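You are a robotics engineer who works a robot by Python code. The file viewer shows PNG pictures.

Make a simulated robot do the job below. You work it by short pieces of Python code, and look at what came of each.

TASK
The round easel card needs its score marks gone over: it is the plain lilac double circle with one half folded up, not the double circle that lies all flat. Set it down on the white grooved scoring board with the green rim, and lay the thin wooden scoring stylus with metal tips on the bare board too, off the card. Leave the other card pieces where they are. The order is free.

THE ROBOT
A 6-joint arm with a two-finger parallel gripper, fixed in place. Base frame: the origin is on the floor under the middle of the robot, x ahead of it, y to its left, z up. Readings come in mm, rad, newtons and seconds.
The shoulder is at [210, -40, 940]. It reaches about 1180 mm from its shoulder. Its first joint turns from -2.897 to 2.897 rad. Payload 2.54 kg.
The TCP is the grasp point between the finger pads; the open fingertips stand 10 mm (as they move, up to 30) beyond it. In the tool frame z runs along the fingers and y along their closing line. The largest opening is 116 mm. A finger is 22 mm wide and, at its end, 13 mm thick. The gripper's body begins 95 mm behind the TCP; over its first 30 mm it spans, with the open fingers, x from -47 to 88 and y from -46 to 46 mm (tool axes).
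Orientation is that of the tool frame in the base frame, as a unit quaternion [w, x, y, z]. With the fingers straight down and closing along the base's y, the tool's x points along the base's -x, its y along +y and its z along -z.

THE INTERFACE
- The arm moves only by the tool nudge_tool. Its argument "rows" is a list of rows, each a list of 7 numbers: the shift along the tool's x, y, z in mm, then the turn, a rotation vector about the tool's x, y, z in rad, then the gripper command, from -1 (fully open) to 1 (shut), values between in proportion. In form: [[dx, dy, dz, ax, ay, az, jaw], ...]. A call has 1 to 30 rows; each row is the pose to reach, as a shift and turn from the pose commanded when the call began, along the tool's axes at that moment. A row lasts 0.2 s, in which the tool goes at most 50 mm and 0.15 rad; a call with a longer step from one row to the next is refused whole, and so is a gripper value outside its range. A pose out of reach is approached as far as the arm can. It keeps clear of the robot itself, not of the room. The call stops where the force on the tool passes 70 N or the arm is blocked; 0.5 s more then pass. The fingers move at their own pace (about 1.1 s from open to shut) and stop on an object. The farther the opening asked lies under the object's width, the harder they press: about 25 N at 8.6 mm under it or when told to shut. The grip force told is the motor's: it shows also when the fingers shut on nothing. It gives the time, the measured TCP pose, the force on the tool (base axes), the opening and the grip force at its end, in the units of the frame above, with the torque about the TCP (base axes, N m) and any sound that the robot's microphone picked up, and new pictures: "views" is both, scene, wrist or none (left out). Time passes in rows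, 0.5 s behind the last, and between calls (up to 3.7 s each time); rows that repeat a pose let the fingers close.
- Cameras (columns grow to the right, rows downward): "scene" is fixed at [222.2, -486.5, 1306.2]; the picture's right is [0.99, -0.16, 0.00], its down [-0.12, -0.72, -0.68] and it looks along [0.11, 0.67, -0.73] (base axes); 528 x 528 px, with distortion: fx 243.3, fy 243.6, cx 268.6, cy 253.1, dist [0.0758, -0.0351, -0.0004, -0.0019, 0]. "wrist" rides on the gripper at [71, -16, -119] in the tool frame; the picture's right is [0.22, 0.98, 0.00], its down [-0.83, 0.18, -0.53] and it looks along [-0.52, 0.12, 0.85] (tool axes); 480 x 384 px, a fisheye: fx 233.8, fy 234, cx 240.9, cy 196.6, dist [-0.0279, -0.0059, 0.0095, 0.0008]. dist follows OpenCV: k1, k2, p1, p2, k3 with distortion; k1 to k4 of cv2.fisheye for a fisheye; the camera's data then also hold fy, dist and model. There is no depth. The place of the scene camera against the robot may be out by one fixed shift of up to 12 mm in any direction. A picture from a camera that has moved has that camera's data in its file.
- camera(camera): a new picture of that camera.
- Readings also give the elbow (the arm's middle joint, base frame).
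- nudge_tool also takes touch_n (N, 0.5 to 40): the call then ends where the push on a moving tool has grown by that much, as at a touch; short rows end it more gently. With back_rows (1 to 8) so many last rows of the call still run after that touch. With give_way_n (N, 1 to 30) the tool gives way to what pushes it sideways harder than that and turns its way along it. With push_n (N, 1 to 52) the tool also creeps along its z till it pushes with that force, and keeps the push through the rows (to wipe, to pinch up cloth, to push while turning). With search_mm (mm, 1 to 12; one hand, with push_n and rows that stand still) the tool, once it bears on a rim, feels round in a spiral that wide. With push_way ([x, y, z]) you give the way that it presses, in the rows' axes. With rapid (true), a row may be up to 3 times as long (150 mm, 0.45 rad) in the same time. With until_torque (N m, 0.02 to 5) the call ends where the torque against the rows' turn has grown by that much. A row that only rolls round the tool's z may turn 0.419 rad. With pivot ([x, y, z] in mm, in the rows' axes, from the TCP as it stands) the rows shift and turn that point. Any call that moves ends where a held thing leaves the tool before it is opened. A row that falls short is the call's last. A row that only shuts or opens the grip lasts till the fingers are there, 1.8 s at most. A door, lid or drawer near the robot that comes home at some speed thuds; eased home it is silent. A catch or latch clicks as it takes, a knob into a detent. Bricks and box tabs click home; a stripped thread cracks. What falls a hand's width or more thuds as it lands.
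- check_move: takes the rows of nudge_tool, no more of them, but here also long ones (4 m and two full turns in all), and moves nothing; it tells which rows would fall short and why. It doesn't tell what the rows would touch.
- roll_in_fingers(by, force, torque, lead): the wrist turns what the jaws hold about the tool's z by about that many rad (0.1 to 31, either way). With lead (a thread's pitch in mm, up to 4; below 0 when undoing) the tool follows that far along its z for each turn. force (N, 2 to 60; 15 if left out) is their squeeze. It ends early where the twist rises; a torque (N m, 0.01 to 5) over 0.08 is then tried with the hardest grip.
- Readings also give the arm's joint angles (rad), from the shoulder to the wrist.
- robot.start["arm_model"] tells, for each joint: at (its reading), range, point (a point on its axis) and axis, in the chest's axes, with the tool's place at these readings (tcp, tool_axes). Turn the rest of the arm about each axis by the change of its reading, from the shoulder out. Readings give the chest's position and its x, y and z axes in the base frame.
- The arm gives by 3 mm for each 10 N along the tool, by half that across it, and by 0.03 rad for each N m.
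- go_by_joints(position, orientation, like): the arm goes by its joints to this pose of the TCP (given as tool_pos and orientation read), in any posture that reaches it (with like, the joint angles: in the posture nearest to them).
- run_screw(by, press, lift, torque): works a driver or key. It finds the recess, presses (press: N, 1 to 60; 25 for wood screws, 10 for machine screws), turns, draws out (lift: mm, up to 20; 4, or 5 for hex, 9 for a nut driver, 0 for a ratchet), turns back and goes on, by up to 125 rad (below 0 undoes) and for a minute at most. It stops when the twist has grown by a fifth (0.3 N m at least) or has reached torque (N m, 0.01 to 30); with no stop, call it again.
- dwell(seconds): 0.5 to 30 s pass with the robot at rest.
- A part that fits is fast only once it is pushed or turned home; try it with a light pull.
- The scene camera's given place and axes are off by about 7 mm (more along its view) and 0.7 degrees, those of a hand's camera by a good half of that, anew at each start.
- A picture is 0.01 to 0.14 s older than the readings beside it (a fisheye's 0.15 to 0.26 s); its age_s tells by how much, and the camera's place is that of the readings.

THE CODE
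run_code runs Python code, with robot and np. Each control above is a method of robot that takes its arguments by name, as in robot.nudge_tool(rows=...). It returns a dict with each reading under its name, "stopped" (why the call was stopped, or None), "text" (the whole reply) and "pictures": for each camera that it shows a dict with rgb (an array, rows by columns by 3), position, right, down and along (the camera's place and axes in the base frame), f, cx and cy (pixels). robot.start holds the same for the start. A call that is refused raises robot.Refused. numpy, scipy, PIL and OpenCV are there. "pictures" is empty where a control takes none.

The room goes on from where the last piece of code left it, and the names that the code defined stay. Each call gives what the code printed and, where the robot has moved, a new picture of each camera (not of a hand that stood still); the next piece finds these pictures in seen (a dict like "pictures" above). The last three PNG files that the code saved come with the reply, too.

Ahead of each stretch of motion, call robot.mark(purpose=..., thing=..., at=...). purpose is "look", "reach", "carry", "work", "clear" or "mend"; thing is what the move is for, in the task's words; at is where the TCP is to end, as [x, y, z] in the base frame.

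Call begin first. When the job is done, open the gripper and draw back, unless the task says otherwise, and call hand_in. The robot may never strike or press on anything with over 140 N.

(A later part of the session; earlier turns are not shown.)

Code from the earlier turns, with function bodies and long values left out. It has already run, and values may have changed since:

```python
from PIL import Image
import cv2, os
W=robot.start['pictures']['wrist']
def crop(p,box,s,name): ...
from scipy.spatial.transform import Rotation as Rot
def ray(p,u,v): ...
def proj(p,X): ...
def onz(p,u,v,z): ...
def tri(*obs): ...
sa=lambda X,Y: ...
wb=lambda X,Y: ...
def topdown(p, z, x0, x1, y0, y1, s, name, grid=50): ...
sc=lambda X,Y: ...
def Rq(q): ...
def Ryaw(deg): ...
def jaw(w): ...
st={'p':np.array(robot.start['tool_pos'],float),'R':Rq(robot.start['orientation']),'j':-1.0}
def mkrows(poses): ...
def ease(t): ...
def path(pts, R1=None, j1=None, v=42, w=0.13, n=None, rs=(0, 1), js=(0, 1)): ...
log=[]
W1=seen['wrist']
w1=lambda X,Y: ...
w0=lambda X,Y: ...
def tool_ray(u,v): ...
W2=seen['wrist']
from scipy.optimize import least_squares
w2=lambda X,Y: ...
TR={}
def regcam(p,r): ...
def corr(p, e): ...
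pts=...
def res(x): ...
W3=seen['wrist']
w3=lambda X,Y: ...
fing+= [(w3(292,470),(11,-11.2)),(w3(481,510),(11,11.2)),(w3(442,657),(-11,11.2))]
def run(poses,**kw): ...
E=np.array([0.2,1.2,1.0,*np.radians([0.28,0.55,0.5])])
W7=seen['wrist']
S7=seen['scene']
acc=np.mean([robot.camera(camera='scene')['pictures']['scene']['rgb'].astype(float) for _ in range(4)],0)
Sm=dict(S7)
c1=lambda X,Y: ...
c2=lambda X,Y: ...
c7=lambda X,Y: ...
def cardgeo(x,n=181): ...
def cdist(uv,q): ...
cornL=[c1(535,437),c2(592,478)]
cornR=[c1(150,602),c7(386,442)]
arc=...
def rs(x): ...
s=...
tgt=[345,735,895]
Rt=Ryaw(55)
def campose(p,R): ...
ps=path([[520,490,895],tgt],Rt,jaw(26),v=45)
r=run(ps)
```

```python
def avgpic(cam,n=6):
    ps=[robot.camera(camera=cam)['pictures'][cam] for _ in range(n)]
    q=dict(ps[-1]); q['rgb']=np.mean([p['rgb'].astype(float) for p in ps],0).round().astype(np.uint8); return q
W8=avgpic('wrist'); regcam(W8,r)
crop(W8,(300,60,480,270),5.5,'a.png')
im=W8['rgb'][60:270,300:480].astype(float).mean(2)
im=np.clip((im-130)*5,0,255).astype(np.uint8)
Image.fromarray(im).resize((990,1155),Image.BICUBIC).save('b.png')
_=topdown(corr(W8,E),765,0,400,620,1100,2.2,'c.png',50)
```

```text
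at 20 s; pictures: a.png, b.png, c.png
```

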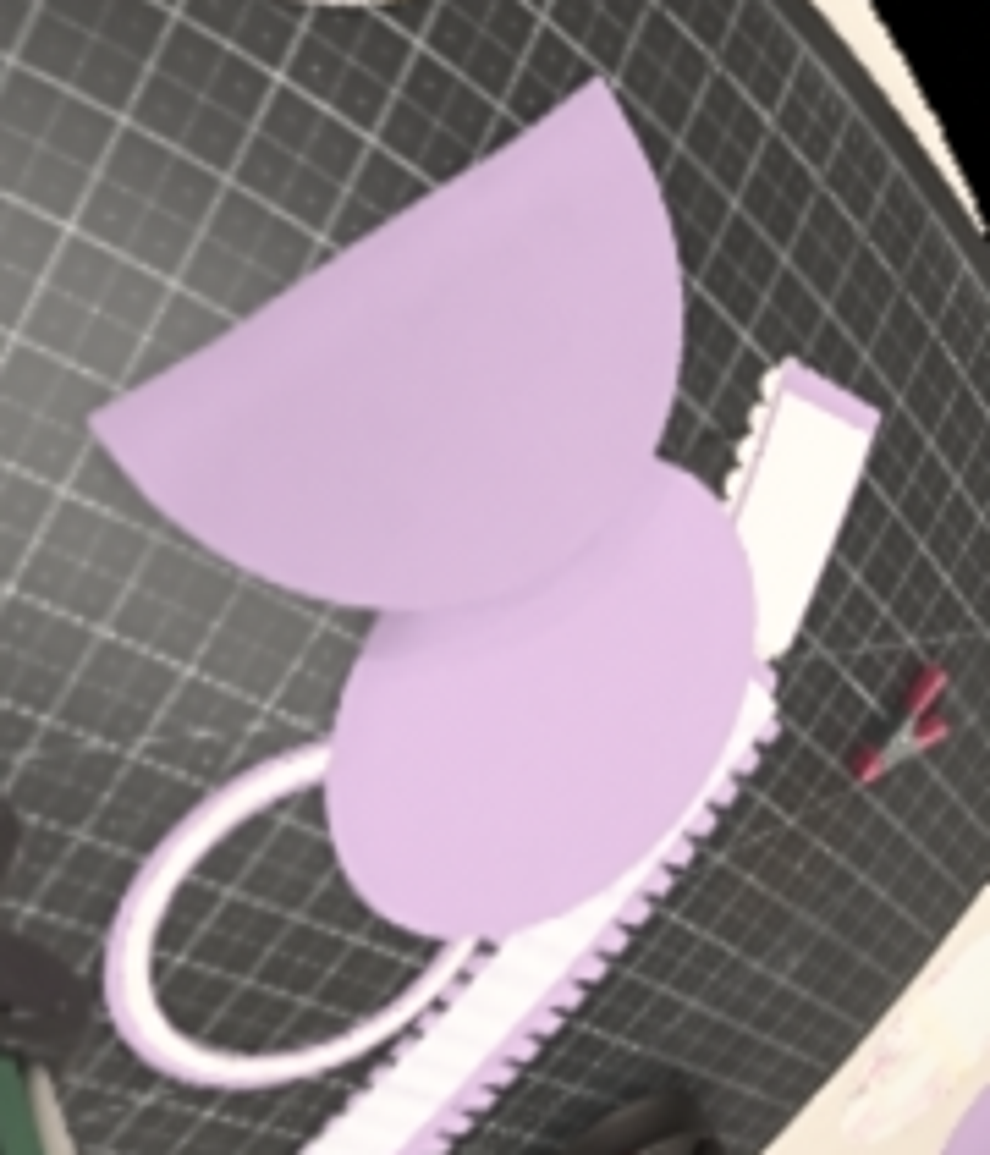

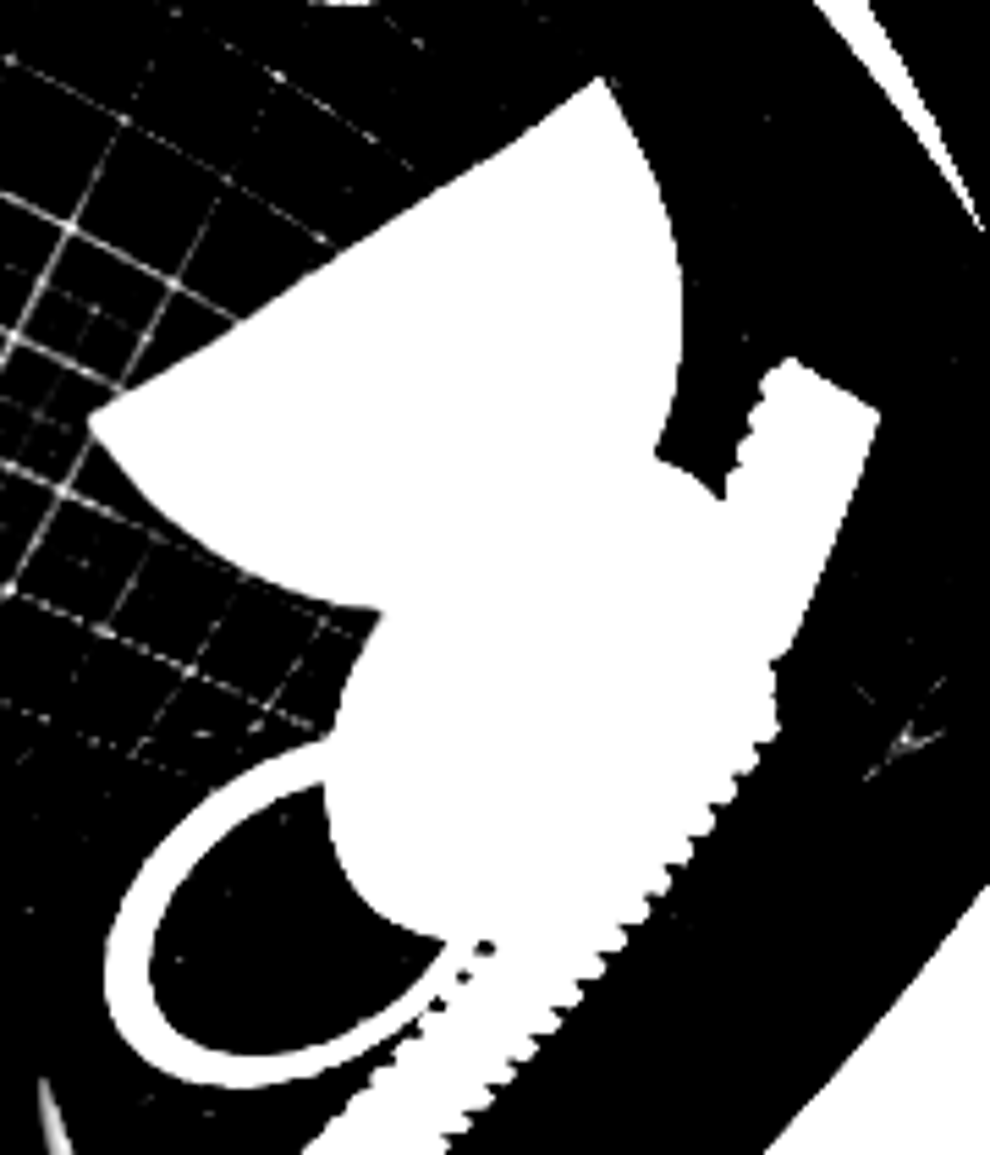

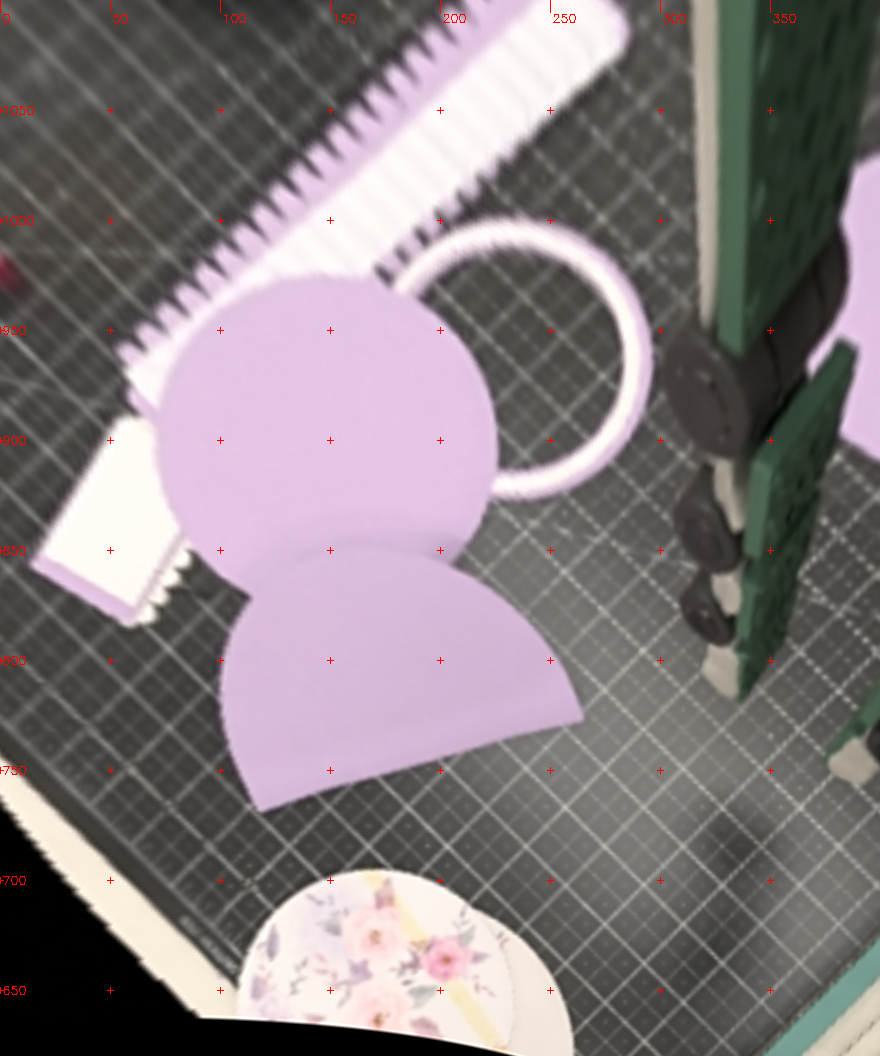

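```python
g=W8['rgb'][60:270,300:480].astype(float)
print(g[60,80],g[140,100])
im=np.clip((g.mean(2)-185)*7,0,255).astype(np.uint8)
Image.fromarray(im).resize((990,1155),Image.BICUBIC).save('b.png')
c8=lambda X,Y:(W8,300+X/5.5-.5,60+Y/5.5-.5)
cornL=[c1(535,437),c2(592,478),c8(601,74)]; cornR=[c1(150,602),c7(386,442),c8(87,418)]
print(tri(*[(corr(p,E),u,v) for p,u,v in cornL]),tri(*[(corr(p,E),u,v) for p,u,v in cornR]))
arc8=[c8(*q) for q in [(635,135),(665,205),(682,290),(677,375),(655,452),(590,540),(520,590),(450,607),(382,609),(300,592),(220,555),(150,498)]]
arc=arc[:12]+arc8
for al in (30,60):
    s=least_squares(rs,[193,755,0.25,77,np.radians(al),764]); print(s.x[:2],np.degrees(s.x[2]),s.x[3],np.degrees(s.x[4]),s.x[5],s.cost)
print(np.round(rs(s.x),1)); XC=s.x
C,u,a,up,A=cardgeo(XC)
im=np.array(Image.fromarray(W8['rgb']).crop((300,60,480,270)).resize((990,1155),Image.BICUBIC))
cv2.polylines(im,[((proj(corr(W8,E),A)-[300,60]+.5)*5.5).astype(np.int32)],True,(255,0,0),1)
Image.fromarray(im).save('a.png')
```

```text
[213. 182. 213.] [229. 197. 230.]
(array([122.75, 729.82, 769.28]), [2.0, 0.2, 1.8]) (array([268.89, 773.49, 766.35]), [2.7, 1.1, 3.8])
[193.05 753.41] 15.392883934917865 77.66967652803022 31.902637608668385 766.4786530505916 17.12956008312274
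[193.05 753.41] 15.392884837435107 77.66967386316558 31.902658698107683 766.478650394482 17.129560082629666
[ 1.2  1.2 -0.6  0.4 -1.   0.4  1.8  1.2 -0.3  0.7 -0.5 -1.6  2.2  1.
  0.6  1.2  1.   0.2  0.1  0.5  0.2  0.3  0.3  1.5  2.   0.2  0.2  0.
  0.1  0.5  0.6  1.3  0.6  0.2  0.3  0.8  1.7]
at 20 s; pictures: b.png, a.png
```

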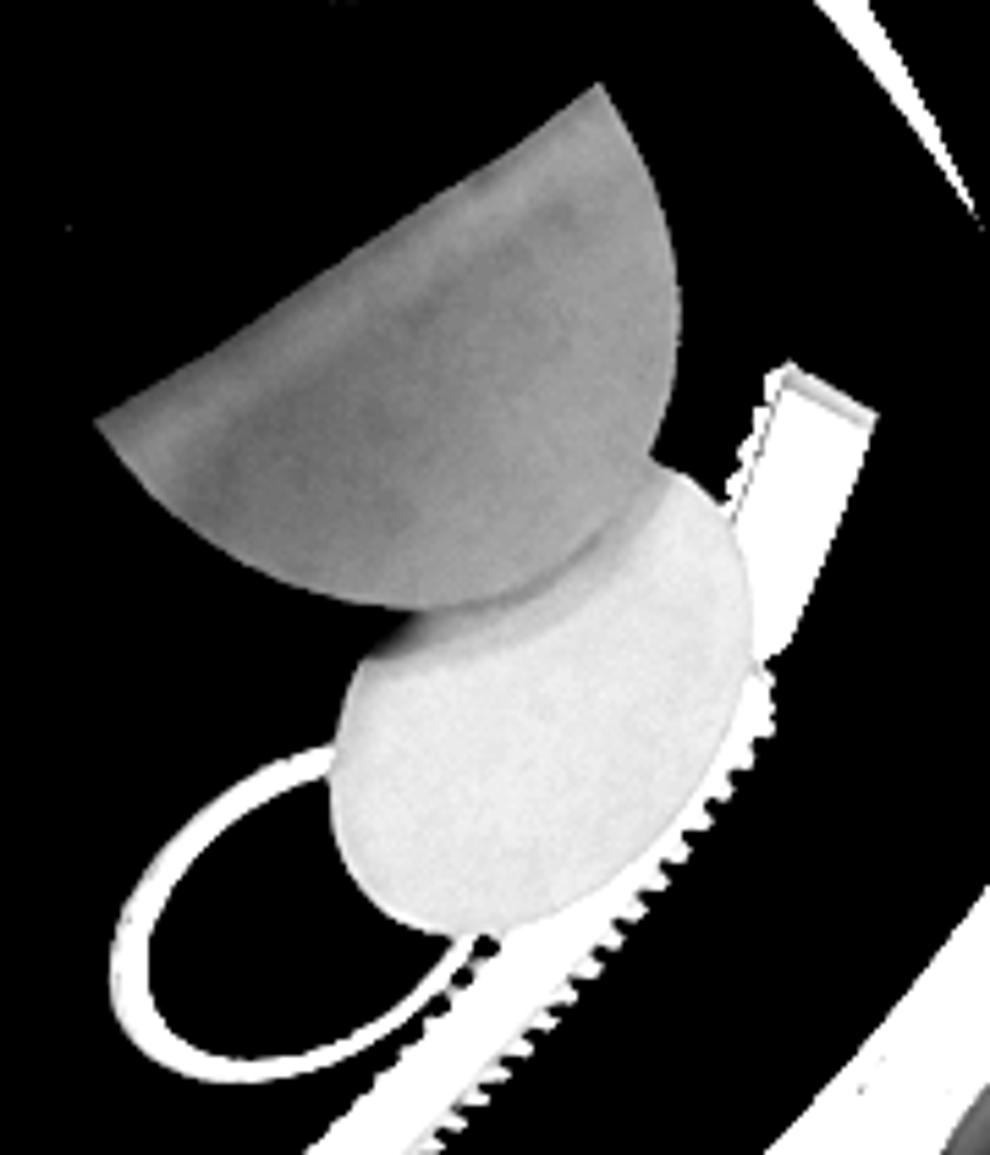

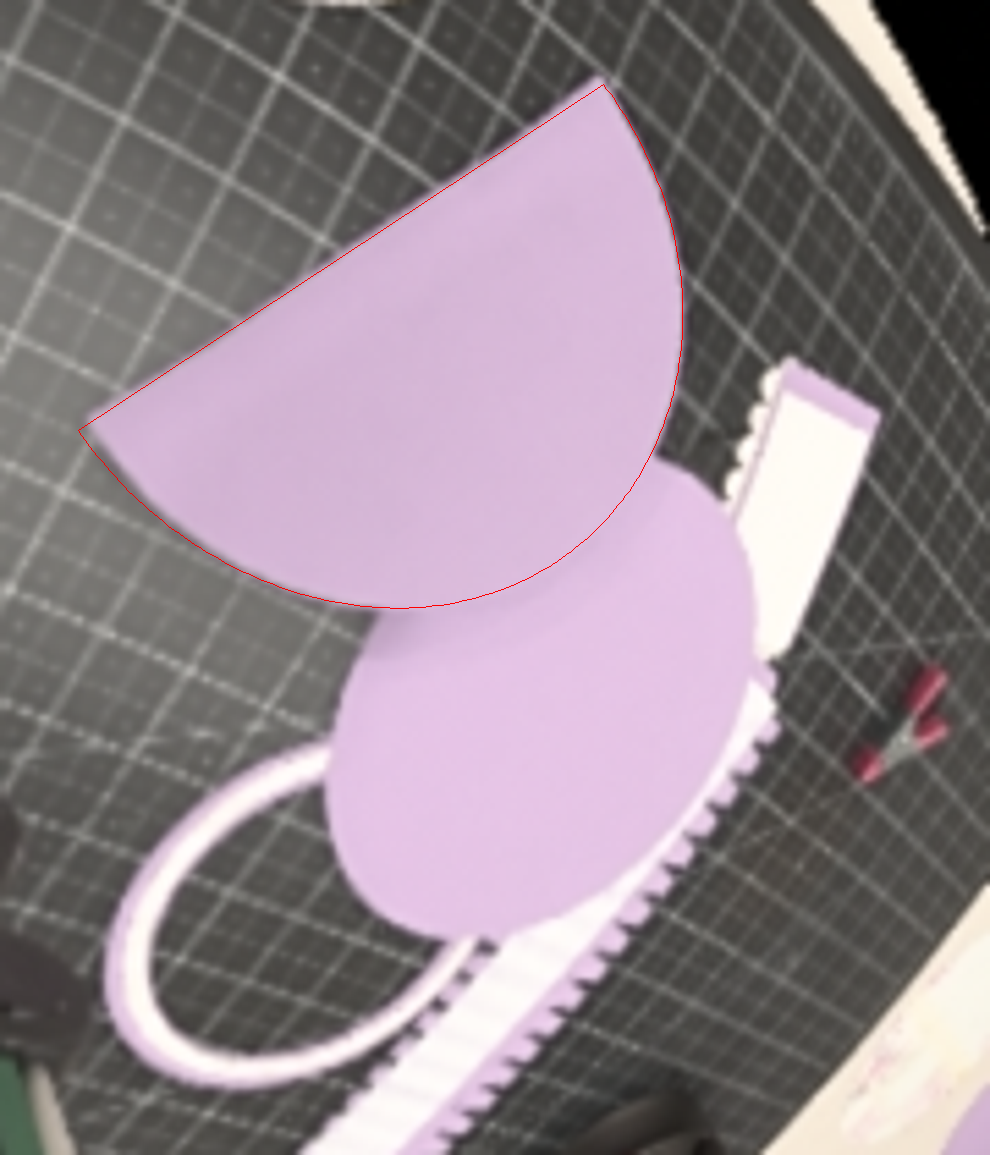

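```python
def toolpt(p,u,v,x):
    o,d=ray(corr(p,E),u,v); t,Rm=TR[id(p)]; o=Rm.inv().apply(o-t); d=Rm.inv().apply(d); return o+d*(x-o[0])/d[0]
for nm,q in dict(k1=(605,632),k1o=(665,650),k2=(652,765),k2o=(720,778),k3=(705,935),k3o=(787,950),l1=(162,540),l1o=(97,545),l2=(115,655),l2o=(37,665),l3=(50,810),tip=(481,510),tipo=(575,535),ltip=(292,470),ltipo=(190,470),p2a=(510,622),p2b=(535,720),p3a=(540,757),p3b=(563,890)).items():
    print(nm,toolpt(*w3(*q),11.5))
C=np.array([193.5,753,766.5]); ph=np.radians(15.6)
U=np.array([np.cos(ph),np.sin(ph),0]); Aa=np.array([-np.sin(ph),np.cos(ph),0]); Z=np.array([0,0,1.])
def gR(al,be,U=U,Aa=Aa):
    al,be=np.radians([al,be]); up=np.cos(al)*Aa+np.sin(al)*Z
    w=np.cos(be)*up-np.sin(be)*U; xt=np.sin(be)*up+np.cos(be)*U; zt=-w; yt=np.cross(zt,xt)
    return Rot.from_matrix(np.stack([xt,yt,zt],1))
up0=np.cos(np.radians(32))*Aa+np.sin(np.radians(32))*Z
for al,be in [(32,45),(32,55),(40,45),(40,50),(40,60),(45,45),(45,55),(50,40),(50,50)]:
    R=gR(al,be); G=C+52*up0-36*U; T=G-R.apply([0,0,15]); wr=T-R.apply([0,0,245])
    print(al,be,T,round(np.linalg.norm(wr-[210,-40,940])),robot.check_move(rows=mkrows([(T,R,jaw(26))]))['text'])
```

```text
k1 [11.5  23.14 -3.48]
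k1o [11.5  29.56 -4.86]
k2 [ 11.5   23.72 -27.25]
k2o [ 11.5   30.3  -27.46]
k3 [ 11.5   23.91 -49.39]
k3o [ 11.5   30.75 -49.95]
l1 [ 11.5  -23.14  -1.42]
l1o [ 11.5  -29.22  -5.01]
l2 [ 11.5  -23.84 -24.78]
l2o [ 11.5  -29.91 -28.49]
l3 [ 11.5  -24.84 -46.98]
tip [11.5  11.79 22.16]
tipo [11.5  23.31 20.44]
ltip [ 11.5  -11.16  23.2 ]
ltipo [ 11.5  -22.74  17.7 ]
p2a [11.5  12.7  -5.37]
p2b [ 11.5   13.33 -23.22]
p3a [ 11.5   13.13 -29.04]
p3b [ 11.5   13.   -46.43]
32 45 [134.33 791.6  799.68] 970 would fall short: row 1 (row 1: joint 5 at its end (1 is at the shoulder); short by 167.0 mm and 2.094 rad; no clear posture reaches the last pose from here; it does with the tool turned by [0.244, 0.087, 0.454] rad about the base axes)
32 55 [133.17 789.52 798.62] 943 would fall short: row 1 (row 1: joint 5 at its end (1 is at the shoulder); short by 175.0 mm and 2.234 rad; no clear posture reaches the last pose from here; it does with the tool turned by [0.192, 0.436, 0.227] rad about the base axes)
40 45 [134.57 790.77 800.87] 954 would fall short: row 1 (row 1: joint 5 at its end (1 is at the shoulder); short by 158.0 mm and 1.937 rad; no clear posture reaches the last pose from here; it does with the tool turned by [0.279, 0.367, 0.244] rad about the base axes)
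40 50 [133.91 789.82 800.25] 942 would fall short: row 1 (row 1: joint 5 at its end (1 is at the shoulder); short by 163.0 mm and 2.007 rad; no clear posture reaches the last pose from here; it does with the tool turned by [0.244, 0.384, 0.262] rad about the base axes)
40 60 [132.91 787.83 798.88] 916 would fall short: row 1 (row 1: joint 5 at its end (1 is at the shoulder); short by 167.0 mm and 2.129 rad; no clear posture reaches the last pose from here; it does with the tool turned by [0.087, 0.209, 0.14] rad about the base axes)
45 45 [134.73 790.16 801.56] 943 would fall short: row 1 (row 1: joint 5 at its end (1 is at the shoulder); short by 150.0 mm and 1.815 rad; no clear posture reaches the last pose from here; it does with the tool turned by [0.279, 0.349, 0.262] rad about the base axes)
45 55 [133.5  788.35 800.14] 920 would fall short: row 1 (row 1: joint 5 at its end (1 is at the shoulder); short by 159.0 mm and 1.972 rad; no clear posture reaches the last pose from here; it does with the tool turned by [0.105, 0.192, 0.157] rad about the base axes)
50 40 [135.69 790.31 802.86] 940 would fall short: row 1 (row 1: joint 5 at its end (1 is at the shoulder); short by 137.0 mm and 1.606 rad; no clear posture reaches the last pose from here; it does with the tool turned by [0.332, 0.314, 0.262] rad about the base axes)
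50 50 [134.23 788.67 801.44] 921 would fall short: row 1 (row 1: joint 5 at its end (1 is at the shoulder); short by 146.0 mm and 1.763 rad; no clear posture reaches the last pose from here; it does with the tool turned by [0.122, 0.175, 0.157] rad about the base axes)
at 20 s; pictures: scene, wrist
```

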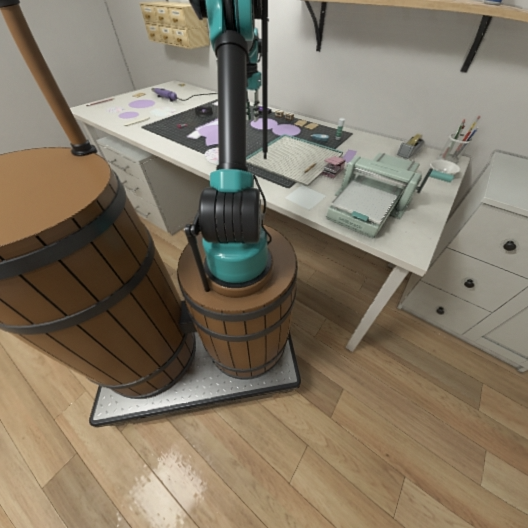

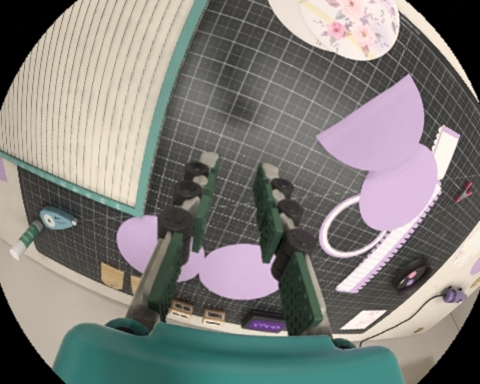

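```python
SH=np.array([210,-39.5,940.]); L1,L2=445.,395.
def ik(p,R):
    wc=np.array(p)-245*R.apply([0,0,1]); d=wc-SH; az=np.arctan2(d[1],d[0]); rho=np.hypot(d[0],d[1])-100; h=d[2]
    D=np.hypot(rho,h); c=(D*D-L1*L1-L2*L2)/(2*L1*L2); rel=np.arccos(np.clip(c,-1,1))
    q2=np.arctan2(rho,h)-np.arctan2(L2*np.sin(rel),L1+L2*np.cos(rel))
    M=Rot.from_euler('z',-az)*R*Rot.from_euler('y',-np.pi/2)
    q5,q6,q7=M.as_euler('XYX')
    return np.array([-az,q2,q2+rel,q5,q6,q7]),D
def fkR(q1,q5,q6,q7): return Rot.from_euler('z',-q1)*Rot.from_euler('XYX',[q5,q6,q7])*Rot.from_euler('y',np.pi/2)
print(ik(log[-1]['tool_pos'],Rq(log[-1]['orientation'])),log[-1]['joint angles'])
def Rw(wa,wz,roll=0,al=32,U=U,Aa=Aa):
    w=wa*Aa+wz*Z-np.sqrt(1-wa*wa-wz*wz)*U; n=-np.sin(np.radians(al))*Aa+np.cos(np.radians(al))*Z
    zt=-w; y=n-(n@zt)*zt; y/=np.linalg.norm(y); x=np.cross(y,zt)
    if x[2]<0: x,y=-x,-y
    return Rot.from_matrix(np.stack([x,y,zt],1))*Rot.from_euler('z',roll,degrees=True)
def boxpts(x0,x1,y0,y1,z0,z1,s=2.):
    g=lambda a,b:np.linspace(a,b,max(2,int(abs(b-a)/s)+1))
    P=np.stack(np.meshgrid(g(x0,x1),g(y0,y1),g(z0,z1),indexing='ij'),-1); m=np.zeros(P.shape[:3],bool)
    m[[0,-1]]=1;m[:,[0,-1]]=1;m[:,:,[0,-1]]=1
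    return P[m]
TIP=29
def finger(g,sg):
    P=np.vstack([boxpts(-11,11,0,13,0,TIP),boxpts(-12,12,0,19.5,-56,6,3)]); P[:,1]=sg*(P[:,1]+g/2); return P
body=boxpts(-47,88,-46,46,-125,-95,10)
def flapd(P,C=C,al=32,rr=77,U=U,Aa=Aa):
    up=np.cos(np.radians(al))*Aa+np.sin(np.radians(al))*Z; n=np.cross(U,up); d=P-C
    x,y,h=d@U,d@up,d@n; out=np.maximum(np.hypot(x,y)-rr,0)
    return np.hypot(out,h)
def evalg(T,R,g,verbose=True):
    lo=1 if R.apply([0,1,0])[2]<0 else -1
    Fl=T+R.apply(finger(g,lo));Fu=T+R.apply(finger(g,-lo));B=T+R.apply(body)
    pad=T+R.apply(np.array([[x,0,z] for x in np.arange(-10.5,11,1) for z in np.arange(0.5,26,1)]))-C
    area=(np.hypot(pad@U,pad@up0)<77).sum()
    n=np.cross(U,up0); mis=np.degrees(np.arccos(abs(R.apply([0,1,0])@n)))
    q,D=ik(T,R); q2,D2=ik(T-R.apply([0,0,35]),R)
    o=dict(lo_base=Fl[:,2].min()-767.5,lo_flap=flapd(Fl).min(),up_flap=flapd(Fu).min(),body=B[:,2].min()-765,area=area,mis=mis,q6=q[4],q6b=q2[4],D=D,Db=D2,q7=q[5])
    if verbose: print({k:round(float(v),2) for k,v in o.items()})
    return o
n0=np.cross(U,up0)
for wa,wz in [(0.30,0.34),(0.27,0.36),(0.27,0.42),(0.2,0.36)]:
  for th in (15,25,35):
    R=Rw(wa,wz); G=C+67*(np.cos(np.radians(th))*up0-np.sin(np.radians(th))*U)+4*n0; T=G-R.apply([0,0,17])
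    print(wa,wz,th,T,end=' '); evalg(T,R,22)
```

```text
(array([-1.4 ,  0.77,  1.88, -0.01,  1.57,  0.44]), np.float64(714.5248163140842)) [-1.401, 0.766, 0.0, 1.881, -0.01, 1.566, 0.443]
0.3 0.34 15 [146.64 799.99 809.97] {'lo_base': 7.91, 'lo_flap': 4.23, 'up_flap': 13.36, 'body': 17.58, 'area': 477.0, 'mis': 7.43, 'q6': 1.93, 'q6b': 1.96, 'D': 802.07, 'Db': 814.3, 'q7': -2.47}
0.3 0.34 25 [136.98 793.78 807.85] {'lo_base': 5.79, 'lo_flap': 4.68, 'up_flap': 13.36, 'body': 15.46, 'area': 459.0, 'mis': 7.43, 'q6': 1.94, 'q6b': 1.97, 'D': 799.54, 'Db': 812.11, 'q7': -2.47}
0.3 0.34 35 [128.57 786.29 804.76] {'lo_base': 2.7, 'lo_flap': 5.05, 'up_flap': 13.36, 'body': 12.37, 'area': 439.0, 'mis': 7.43, 'q6': 1.95, 'q6b': 1.98, 'D': 795.59, 'Db': 808.46, 'q7': -2.46}
0.27 0.36 15 [146.75 799.49 810.31] {'lo_base': 7.89, 'lo_flap': 3.44, 'up_flap': 12.91, 'body': 20.16, 'area': 478.0, 'mis': 9.34, 'q6': 1.9, 'q6b': 1.93, 'D': 793.97, 'Db': 805.25, 'q7': -2.47}
0.27 0.36 25 [137.09 793.28 808.19] {'lo_base': 5.77, 'lo_flap': 4.06, 'up_flap': 12.91, 'body': 18.04, 'area': 463.0, 'mis': 9.34, 'q6': 1.91, 'q6b': 1.94, 'D': 791.44, 'Db': 803.06, 'q7': -2.46}
0.27 0.36 35 [128.68 785.79 805.1 ] {'lo_base': 2.67, 'lo_flap': 4.52, 'up_flap': 12.91, 'body': 14.94, 'area': 442.0, 'mis': 9.34, 'q6': 1.92, 'q6b': 1.95, 'D': 787.49, 'Db': 799.41, 'q7': -2.46}
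0.27 0.42 15 [147.19 799.62 811.33] {'lo_base': 7.84, 'lo_flap': 2.42, 'up_flap': 12.19, 'body': 28.43, 'area': 477.0, 'mis': 12.3, 'q6': 1.89, 'q6b': 1.92, 'D': 792.91, 'Db': 804.1, 'q7': -2.44}
0.27 0.42 25 [137.53 793.4  809.21] {'lo_base': 5.73, 'lo_flap': 3.19, 'up_flap': 12.19, 'body': 26.31, 'area': 460.0, 'mis': 12.3, 'q6': 1.9, 'q6b': 1.93, 'D': 790.25, 'Db': 801.76, 'q7': -2.44}
0.27 0.42 35 [129.12 785.91 806.12] {'lo_base': 2.63, 'lo_flap': 3.85, 'up_flap': 12.19, 'body': 23.22, 'area': 441.0, 'mis': 12.3, 'q6': 1.91, 'q6b': 1.94, 'D': 786.15, 'Db': 797.95, 'q7': -2.43}
0.2 0.36 15 [146.77 798.27 810.31] {'lo_base': 7.93, 'lo_flap': 2.14, 'up_flap': 12.39, 'body': 19.91, 'area': 484.0, 'mis': 11.5, 'q6': 1.83, 'q6b': 1.87, 'D': 776.0, 'Db': 785.11, 'q7': -2.48}
0.2 0.36 25 [137.11 792.05 808.19] {'lo_base': 5.82, 'lo_flap': 3.13, 'up_flap': 12.39, 'body': 17.79, 'area': 470.0, 'mis': 11.5, 'q6': 1.85, 'q6b': 1.88, 'D': 773.55, 'Db': 783.02, 'q7': -2.48}
0.2 0.36 35 [128.7  784.56 805.1 ] {'lo_base': 2.72, 'lo_flap': 3.81, 'up_flap': 12.39, 'body': 14.69, 'area': 452.0, 'mis': 11.5, 'q6': 1.86, 'q6b': 1.89, 'D': 769.67, 'Db': 779.46, 'q7': -2.47}
at 20 s; pictures: none, as the robot has not moved
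```

```python
def trap(n,k):
    v=np.minimum(np.minimum(np.arange(1,n+1),np.arange(n,0,-1))/k,1.0); return np.cumsum(v)/v.sum()
def bez(P,s):
    from math import comb
    P=np.array(P,float);T=np.linspace(0,1,400); m=len(P)-1
    Cc=sum(comb(m,i)*(T**i*(1-T)**(m-i))[:,None]*P[i] for i in range(m+1))
    L=np.r_[0,np.cumsum(np.linalg.norm(np.diff(Cc,axis=0),axis=1))]
    return np.stack([np.interp(np.array(s)*L[-1],L,Cc[:,k]) for k in range(3)],-1)
def mkrows(poses):
    rows=[];prev=np.zeros(3)
    for p,R,j in poses:
        d=st['R'].inv().apply(np.array(p,float)-st['p']); a=(st['R'].inv()*R).as_rotvec(); m=np.linalg.norm(a)
        if m>1e-6:
            b=a*(m-2*np.pi)/m
            if np.linalg.norm(b-prev)<np.linalg.norm(a-prev): a=b
        prev=a; rows.append([float(x) for x in (*d,*a,j)])
    return rows
Rg=Rw(0.285,0.355); th=np.radians(17)
G=C+69*(np.cos(th)*up0-np.sin(th)*U)+7*n0; Tg=G-Rg.apply([0,0,17]); evalg(Tg,Rg,26)
zt=Rg.apply([0,0,1]); din=zt-(zt@n0)*n0; din/=np.linalg.norm(din)
Tp=Tg-50*din+[0,0,4]; print(Tg,Tp); evalg(Tp,Rg,26)
qa,_=ik(st['p'],st['R']); qb,_=ik(Tp,Rg); print(qa,qb)
n=27; ss=trap(n,4)
P=bez([st['p'],[230,760,900],[80,795,885],Tp],ss)
ps=[]
for s_,p in zip(ss,P):
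    q=qa+(qb-qa)*s_; ps.append((p,fkR(q[0],q[3],q[4],q[5]),jaw(26)))
cam=boxpts(50,100,-40,10,-150,-100,10)
hand=np.vstack([finger(26,1),finger(26,-1),body,cam,boxpts(-55,55,-55,55,-300,-125,15)])
prev=st['R']
for p,R,j in ps:
    H=p+R.apply(hand); q,D=ik(p,R)
    print(p,round((prev.inv()*R).magnitude(),3),q,round(D),round(H[:,2].min()),round(flapd(H).min())); prev=R
rows=mkrows(ps); print(np.linalg.norm(np.diff(np.array(rows)[:,3:6],axis=0),axis=1).max())
print(robot.check_move(rows=rows)['text'])
print(robot.check_move(rows=mkrows(ps+[(Tg,Rg,jaw(26)),(Tg+[0,0,60],Rg,1.)]))['text'])
```

```text
{'lo_base': 9.49, 'lo_flap': 3.27, 'up_flap': 18.05, 'body': 22.75, 'area': 428.0, 'mis': 8.63, 'q6': 1.92, 'q6b': 1.95, 'D': 797.41, 'Db': 809.3, 'q7': -2.47}
[144.14 798.5  813.44] [ 95.81 804.14 828.96]
{'lo_base': 25.01, 'lo_flap': 20.64, 'up_flap': 27.17, 'body': 38.27, 'area': 0.0, 'mis': 8.63, 'q6': 1.96, 'q6b': 1.99, 'D': 819.05, 'Db': 832.6, 'q7': -2.45}
[-1.4   0.77  1.88  0.    1.57  0.44] [-1.95  1.39  1.84 -1.18  1.96 -2.45]
[342.08 735.64 895.12] 0.038 [-1.41  0.77  1.88 -0.01  1.57  0.41] 716 866 114
[336.22 736.91 895.34] 0.076 [-1.42  0.78  1.87 -0.04  1.58  0.35] 718 865 111
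[327.45 738.83 895.6 ] 0.114 [-1.44  0.79  1.86 -0.07  1.6   0.27] 721 865 105
[315.75 741.41 895.82] 0.151 [-1.47  0.8   1.86 -0.12  1.61  0.16] 726 864 99
[304.05 744.01 895.9 ] 0.15 [-1.5   0.81  1.85 -0.17  1.63  0.04] 730 862 94
[292.36 746.63 895.84] 0.149 [-1.53  0.83  1.84 -0.22  1.65 -0.07] 734 861 91
[280.67 749.26 895.63] 0.148 [-1.56  0.84  1.84 -0.27  1.67 -0.19] 739 860 89
[268.99 751.92 895.28] 0.147 [-1.59  0.86  1.83 -0.31  1.69 -0.3 ] 743 859 88
[257.32 754.6  894.77] 0.146 [-1.62  0.88  1.83 -0.36  1.71 -0.42] 747 858 86
[245.67 757.31 894.11] 0.145 [-1.65  0.9   1.83 -0.41  1.73 -0.54] 752 857 85
[234.03 760.04 893.26] 0.144 [-1.67  0.92  1.83 -0.46  1.75 -0.65] 756 857 83
[222.42 762.81 892.24] 0.142 [-1.7   0.94  1.82 -0.51  1.77 -0.77] 760 856 78
[210.83 765.6  891.01] 0.141 [-1.73  0.97  1.82 -0.55  1.79 -0.89] 765 856 72
[199.28 768.44 889.55] 0.14 [-1.75  0.99  1.82 -0.6   1.81 -1.01] 769 856 66
[187.77 771.31 887.84] 0.138 [-1.78  1.02  1.82 -0.65  1.83 -1.13] 773 857 60
[176.32 774.23 885.84] 0.137 [-1.8   1.04  1.82 -0.7   1.85 -1.25] 778 857 55
[164.95 777.2  883.51] 0.135 [-1.82  1.07  1.82 -0.75  1.87 -1.38] 783 853 49
[153.68 780.23 880.77] 0.134 [-1.84  1.1   1.82 -0.8   1.89 -1.5 ] 787 849 44
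[142.57 783.34 877.54] 0.132 [-1.86  1.14  1.82 -0.85  1.9  -1.62] 792 845 39
[131.69 786.53 873.68] 0.131 [-1.88  1.17  1.81 -0.9   1.92 -1.75] 797 840 35
[121.16 789.82 869.  ] 0.129 [-1.9   1.21  1.81 -0.95  1.93 -1.87] 802 834 33
[111.27 793.23 863.18] 0.127 [-1.92  1.25  1.81 -1.    1.94 -2.  ] 807 827 31
[102.58 796.74 855.75] 0.126 [-1.93  1.29  1.81 -1.05  1.95 -2.13] 812 819 31
[ 96.41 800.18 846.15] 0.124 [-1.95  1.34  1.81 -1.1   1.96 -2.26] 816 809 28
[ 94.67 802.44 837.67] 0.092 [-1.95  1.37  1.82 -1.14  1.96 -2.35] 818 801 25
[ 95.14 803.64 831.83] 0.061 [-1.95  1.38  1.83 -1.16  1.96 -2.42] 819 795 22
[ 95.81 804.14 828.96] 0.03 [-1.95  1.39  1.84 -1.18  1.96 -2.45] 819 793 21
0.15082594975488373
every row is in reach
every row is in reach
at 20 s; pictures: scene, wrist
```

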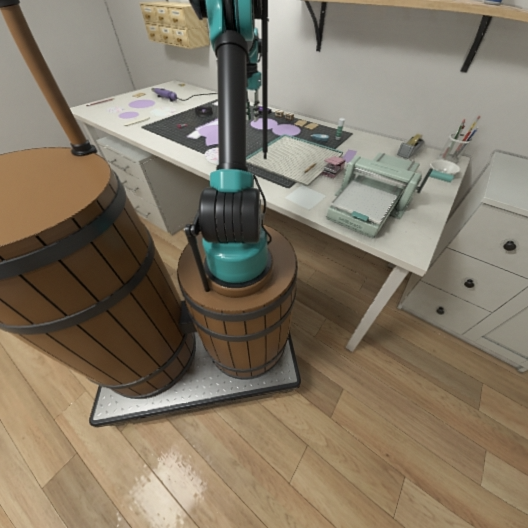

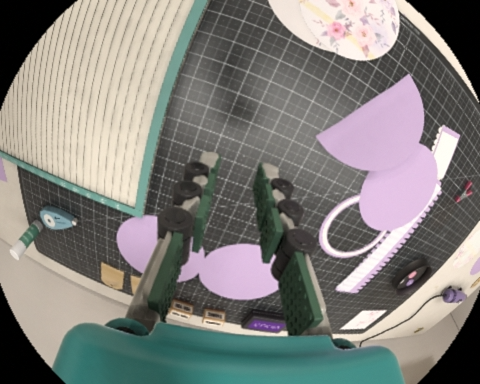

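```python
n=28; ss=trap(n,4)
P=bez([st['p'],[230,760,900],[75,795,890],Tp],ss)
ps=[]
for s_,p in zip(ss,P):
    q=qa+(qb-qa)*s_; ps.append((p,fkR(q[0],q[3],q[4],q[5]),jaw(26)))
c=robot.check_move(rows=mkrows(ps))['text']; print(c, max(ik(p,R)[0][4] for p,R,j in ps))
if 'every row' in c:
    robot.mark(purpose='reach',thing='round easel card',at=[float(x) for x in Tp])
    r=run(ps)
```

```text
every row is in reach 1.9639788357788908
time: 26.3
tool_pos: [97.1, 806.0, 825.6]
orientation: [0.292, 0.722, 0.392, 0.49]
ft_force: [0.0, 0.7, -0.2]
torque: [0.03, -0.01, -0.03]
finger_gap: 26.0
gripper_force: 0.0
joint angles: [-1.953, 1.396, 0.0, 1.836, -1.183, 1.963, -2.445]
elbow: [46.4, 366.1, 1016.9]
joints allow a turn about the tool's z of: [5.411, -0.524]
chest position: [209.1, 2.4, 939.3]
chest axes: [[1.0, 0.0, -0.0002], [0.0, 1.0, -0.0025], [0.0002, 0.0025, 1.0]]
at 26 s; pictures: scene, wrist
```

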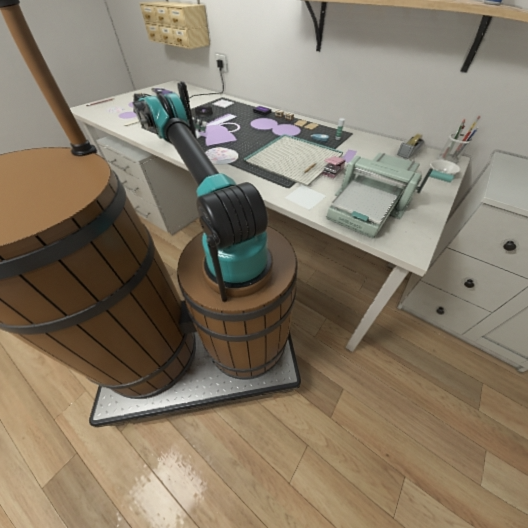

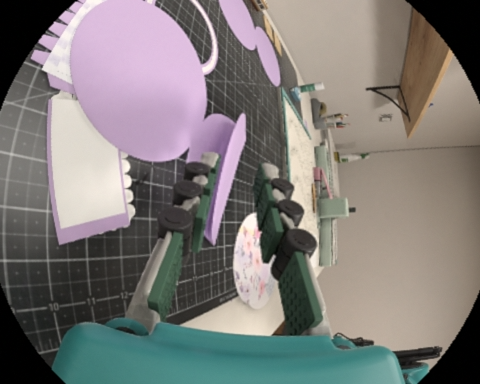

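```python
W9=avgpic('wrist'); regcam(W9,r)
box=(150,90,300,260); sc_=6.5
im=np.array(Image.fromarray(W9['rgb']).crop(box).resize((int(150*sc_),int(170*sc_)),Image.BICUBIC))
Image.fromarray(im).save('a.png')
t=np.linspace(0,np.pi,90)
Af=C+77*(np.cos(t)[:,None]*U+np.sin(t)[:,None]*up0); Ab=C+77*(np.cos(t)[:,None]*U+np.sin(t)[:,None]*Aa)
for A_,col in ((Af,(255,0,0)),(Ab,(0,0,255))):
    cv2.polylines(im,[((proj(corr(W9,E),A_)-box[:2]+.5)*sc_).astype(np.int32)],True,col,1)
Image.fromarray(im).save('b.png')
crop(W9,(20,0,300,280),3.7,'c.png')
```

```text
at 26 s; pictures: a.png, b.png, c.png
```

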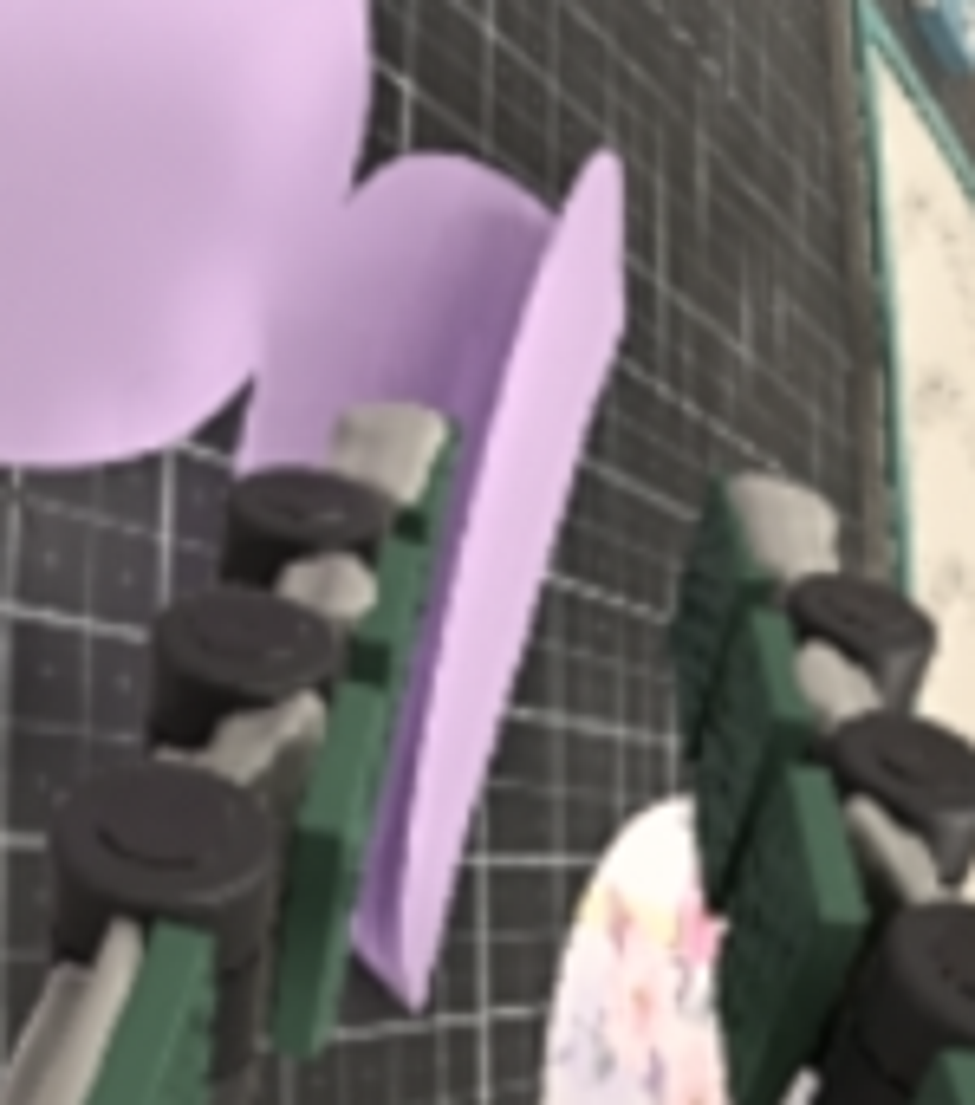

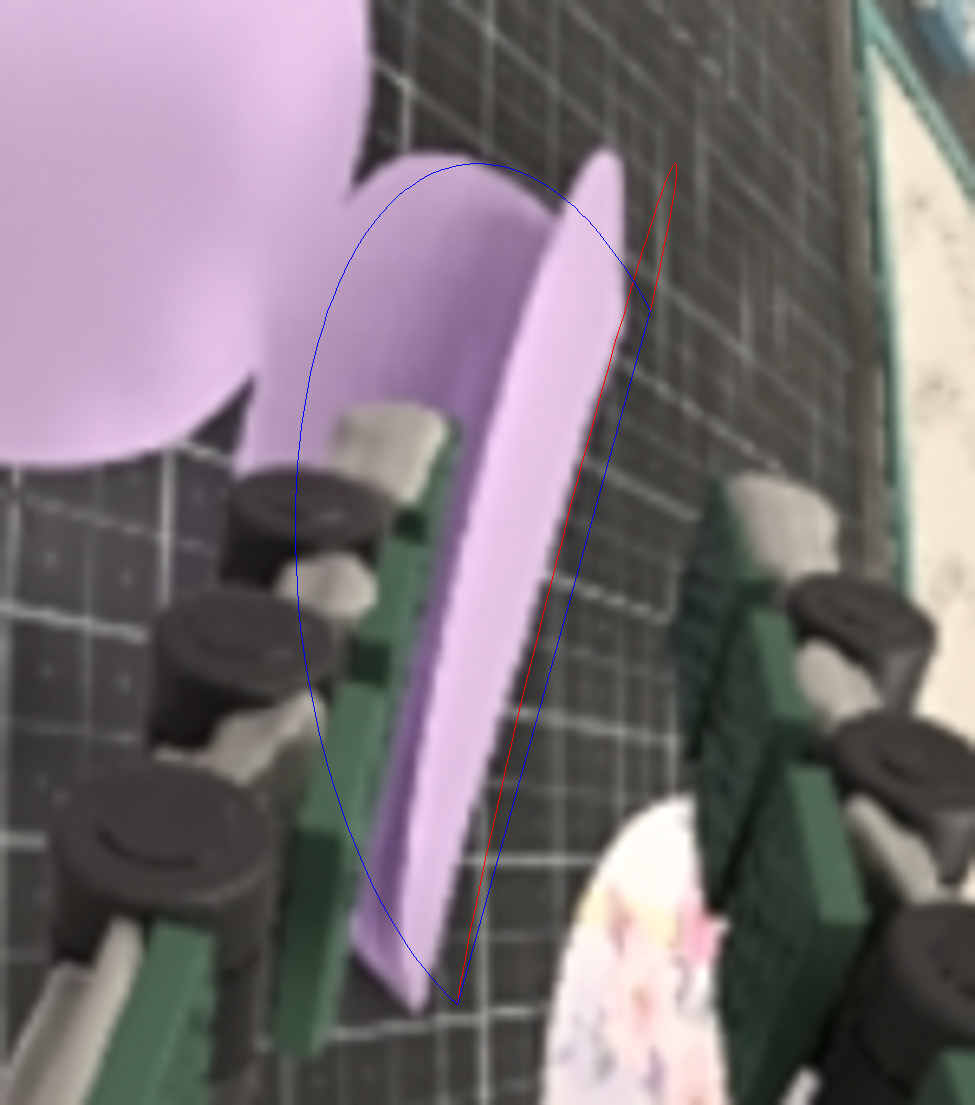

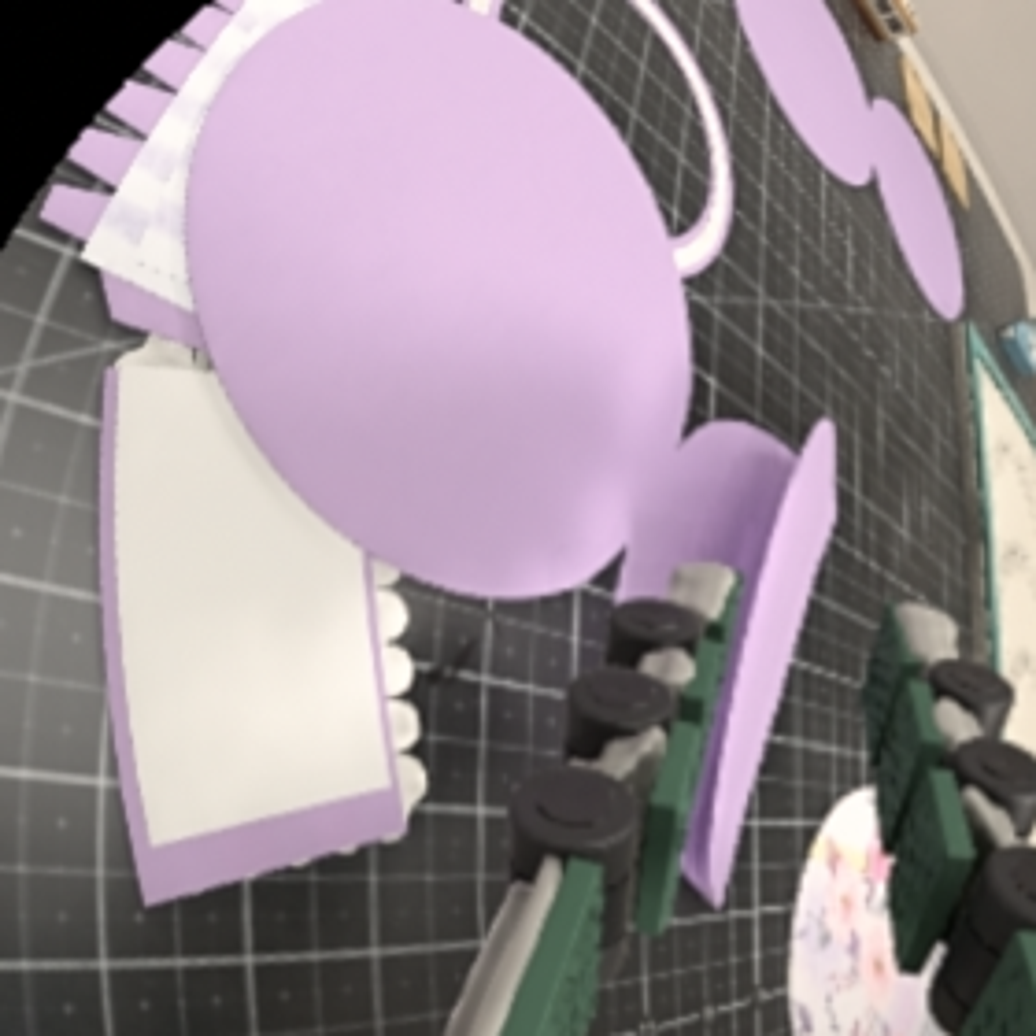

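```python
a9=lambda X,Y:(W9,150+X/6.5-.5,90+Y/6.5-.5)
c9=lambda X,Y:(W9,20+X/3.7-.5,0+Y/3.7-.5)
views=[W,W1,W2,W3,W7,W8,W9]; vi={id(p):i for i,p in enumerate(views)}
PT={k:list(v) for k,v in pts.items()}
for k in ('tn','wn','wf','tf','pl'): PT[k]=PT[k][:3]
PT.update({'tagA':[c8(790,357),c9(405,830)],'tagB':[c8(882,412),c9(146,907),c1(637,498),c2(697,533)],'tagC':[c8(785,392),c9(393,786)],'tagD':[c8(868,430),c9(151,846)]})
cL=cornL+[a9(418,1012)]; cR=cornR+[a9(624,328)]
flap=arc+[a9(*q) for q in [(606,149),(622,185),(624,260),(575,190),(555,225),(520,320),(495,400),(465,530),(440,650),(420,760),(404,900),(406,980)]]
half=[a9(*q) for q in [(352,200),(390,163),(435,153),(500,175),(555,215),(250,385),(238,465),(355,945),(385,980)]]
full=[c9(*q) for q in [(500,22),(580,80),(640,165),(685,280),(692,370),(600,570),(500,598),(400,572),(300,490),(220,380),(190,270),(190,160),(225,70),(290,12)]]+[c8(*q) for q in [(690,472),(735,520),(757,600),(750,690),(700,790),(620,875),(540,925),(470,939),(400,922),(345,870),(325,790),(340,700),(365,640)]]
FG=fing+[(a9(460,425),(11,-13)),(a9(712,477),(11,13)),(a9(672,635),(-11,13))]
def cardm(c):
    Cc=c[:3]; Rc=Rot.from_euler('ZXY',c[3:6]); u,a,z=Rc.as_matrix().T; rr,al,d=c[6:9]
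    up=np.cos(al)*a+np.sin(al)*z; t=np.linspace(0,np.pi,120); t2=np.linspace(0,2*np.pi,240)
    return dict(C=Cc,u=u,a=a,z=z,up=up,flap=Cc+rr*(np.cos(t)[:,None]*u+np.sin(t)[:,None]*up),half=Cc+rr*(np.cos(t)[:,None]*u+np.sin(t)[:,None]*a),full=Cc+d*a+rr*(np.cos(t2)[:,None]*u+np.sin(t2)[:,None]*a))
def sdist(uv,q):
    A=uv[:-1];B=uv[1:];d=B-A;t=np.clip(((q-A)*d).sum(1)/(d*d).sum(1),0,1)
    e=A+t[:,None]*d-q; i=np.argmin((e*e).sum(1)); return np.linalg.norm(e[i])*np.sign(d[i,0]*e[i,1]-d[i,1]*e[i,0])
nv=len(views)
def resb(x):
    e=x[:6]; zt=x[6]; c=x[7:16]; ev=x[16:16+6*nv].reshape(nv,6); X=x[16+6*nv:].reshape(-1,3)
    out=list(e[:3]/2.5)+list(e[3:]/0.005)+list((ev[:,:3]/0.6).ravel())+list((ev[:,3:]/0.003).ravel())+[(zt-28)/3,c[4]/0.03,c[5]/0.02]
    cams=[corr(p,e+ev[i]) for i,p in enumerate(views)]; cm=lambda p:cams[vi[id(p)]]
    for i,(k,obs) in enumerate(PT.items()):
        for p,u,v in obs: out+=list((proj(cm(p),X[i])[0]-[u,v])/0.7)
    out.append((X[4,2]-(790.6-zt-1))/1.5)
    for (p,u,v),(a,b) in FG:
        t,Rm=TR[id(p)]; out+=list((proj(corr(p,e),t+Rm.apply([a,b,zt]))[0]-[u,v])/2)
    m=cardm(c)
    for obs,Pp in ((cL,m['flap'][-1]),(cR,m['flap'][0])):
        for p,u,v in obs: out+=list((proj(cm(p),Pp)[0]-[u,v])/0.8)
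    for obs,k in ((flap,'flap'),(half,'half'),(full,'full')):
        cache={}
        for p,u,v in obs:
            if id(p) not in cache: cache[id(p)]=proj(cm(p),m[k])
            out.append(sdist(cache[id(p)],np.array([u,v]))/0.7)
    return np.array(out)
x0=np.r_[E,27,[193,753,763,ph,0,0,77,np.radians(29),151],np.zeros(6*nv),np.concatenate([tri(*[(corr(p,E),u,v) for p,u,v in o])[0] for o in PT.values()])]
sb=least_squares(resb,x0,x_scale='jac',max_nfev=60); x=sb.x
print('E',x[:3],np.degrees(x[3:6]),'tip',x[6],'cost',sb.cost,len(sb.fun))
print('card',x[7:10],np.degrees(x[10:13]),x[13],np.degrees(x[14]),x[15])
for k,X in zip(PT,x[16+6*nv:].reshape(-1,3)): print(k,X)
ev=x[16:16+6*nv].reshape(nv,6); print(np.c_[ev[:,:3],np.degrees(ev[:,3:])])
print(np.sqrt(np.diag(np.linalg.inv(sb.jac.T@sb.jac)))[:16])
m=cardm(x[7:16])
im=np.array(Image.fromarray(W9['rgb']).crop((20,0,300,280)).resize((1036,1036),Image.BICUBIC))
for k in ('flap','half','full'): cv2.polylines(im,[((proj(corr(W9,x[:6]+ev[-1]),m[k])-[20,0]+.5)*3.7).astype(np.int32)],True,(255,0,0),1)
Image.fromarray(im).save('a.png')
```

```text
E [2.23 0.82 0.81] [0.35 0.1  0.12] tip 27.22398144506714 cost 69.9794883019728 220
card [191.41 756.26 761.48] [15.6   0.    0.34] 77.72103933968114 27.589137287215447 147.88123821717846
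tn [480.11 175.56 762.91]
wn [485.77 190.25 762.14]
wf [519.53 273.34 765.14]
tf [525.77 287.58 763.35]
pl [414.87 260.37 761.53]
bn [513.67 321.64 770.57]
tagA [ 60.68 816.09 761.26]
tagB [ 16.19 842.1  761.15]
tagC [ 63.41 824.12 762.45]
tagD [ 23.01 847.37 760.69]
[[ 0.12  0.22  0.04 -0.14  0.06  0.06]
 [ 0.09 -0.4  -0.3   0.08  0.2  -0.05]
 [ 0.21  0.16  0.17  0.11 -0.01 -0.08]
 [ 0.    0.    0.    0.   -0.    0.  ]
 [ 0.08 -0.07 -0.1   0.02  0.09 -0.06]
 [-0.35  0.27  0.47 -0.14 -0.33  0.21]
 [ 0.24  0.28 -0.17  0.1   0.09 -0.04]]
[0.53 1.   1.61 0.   0.   0.   1.65 1.02 0.8  1.11 0.   0.   0.   0.39
 0.   0.79]
at 26 s; pictures: a.png
```

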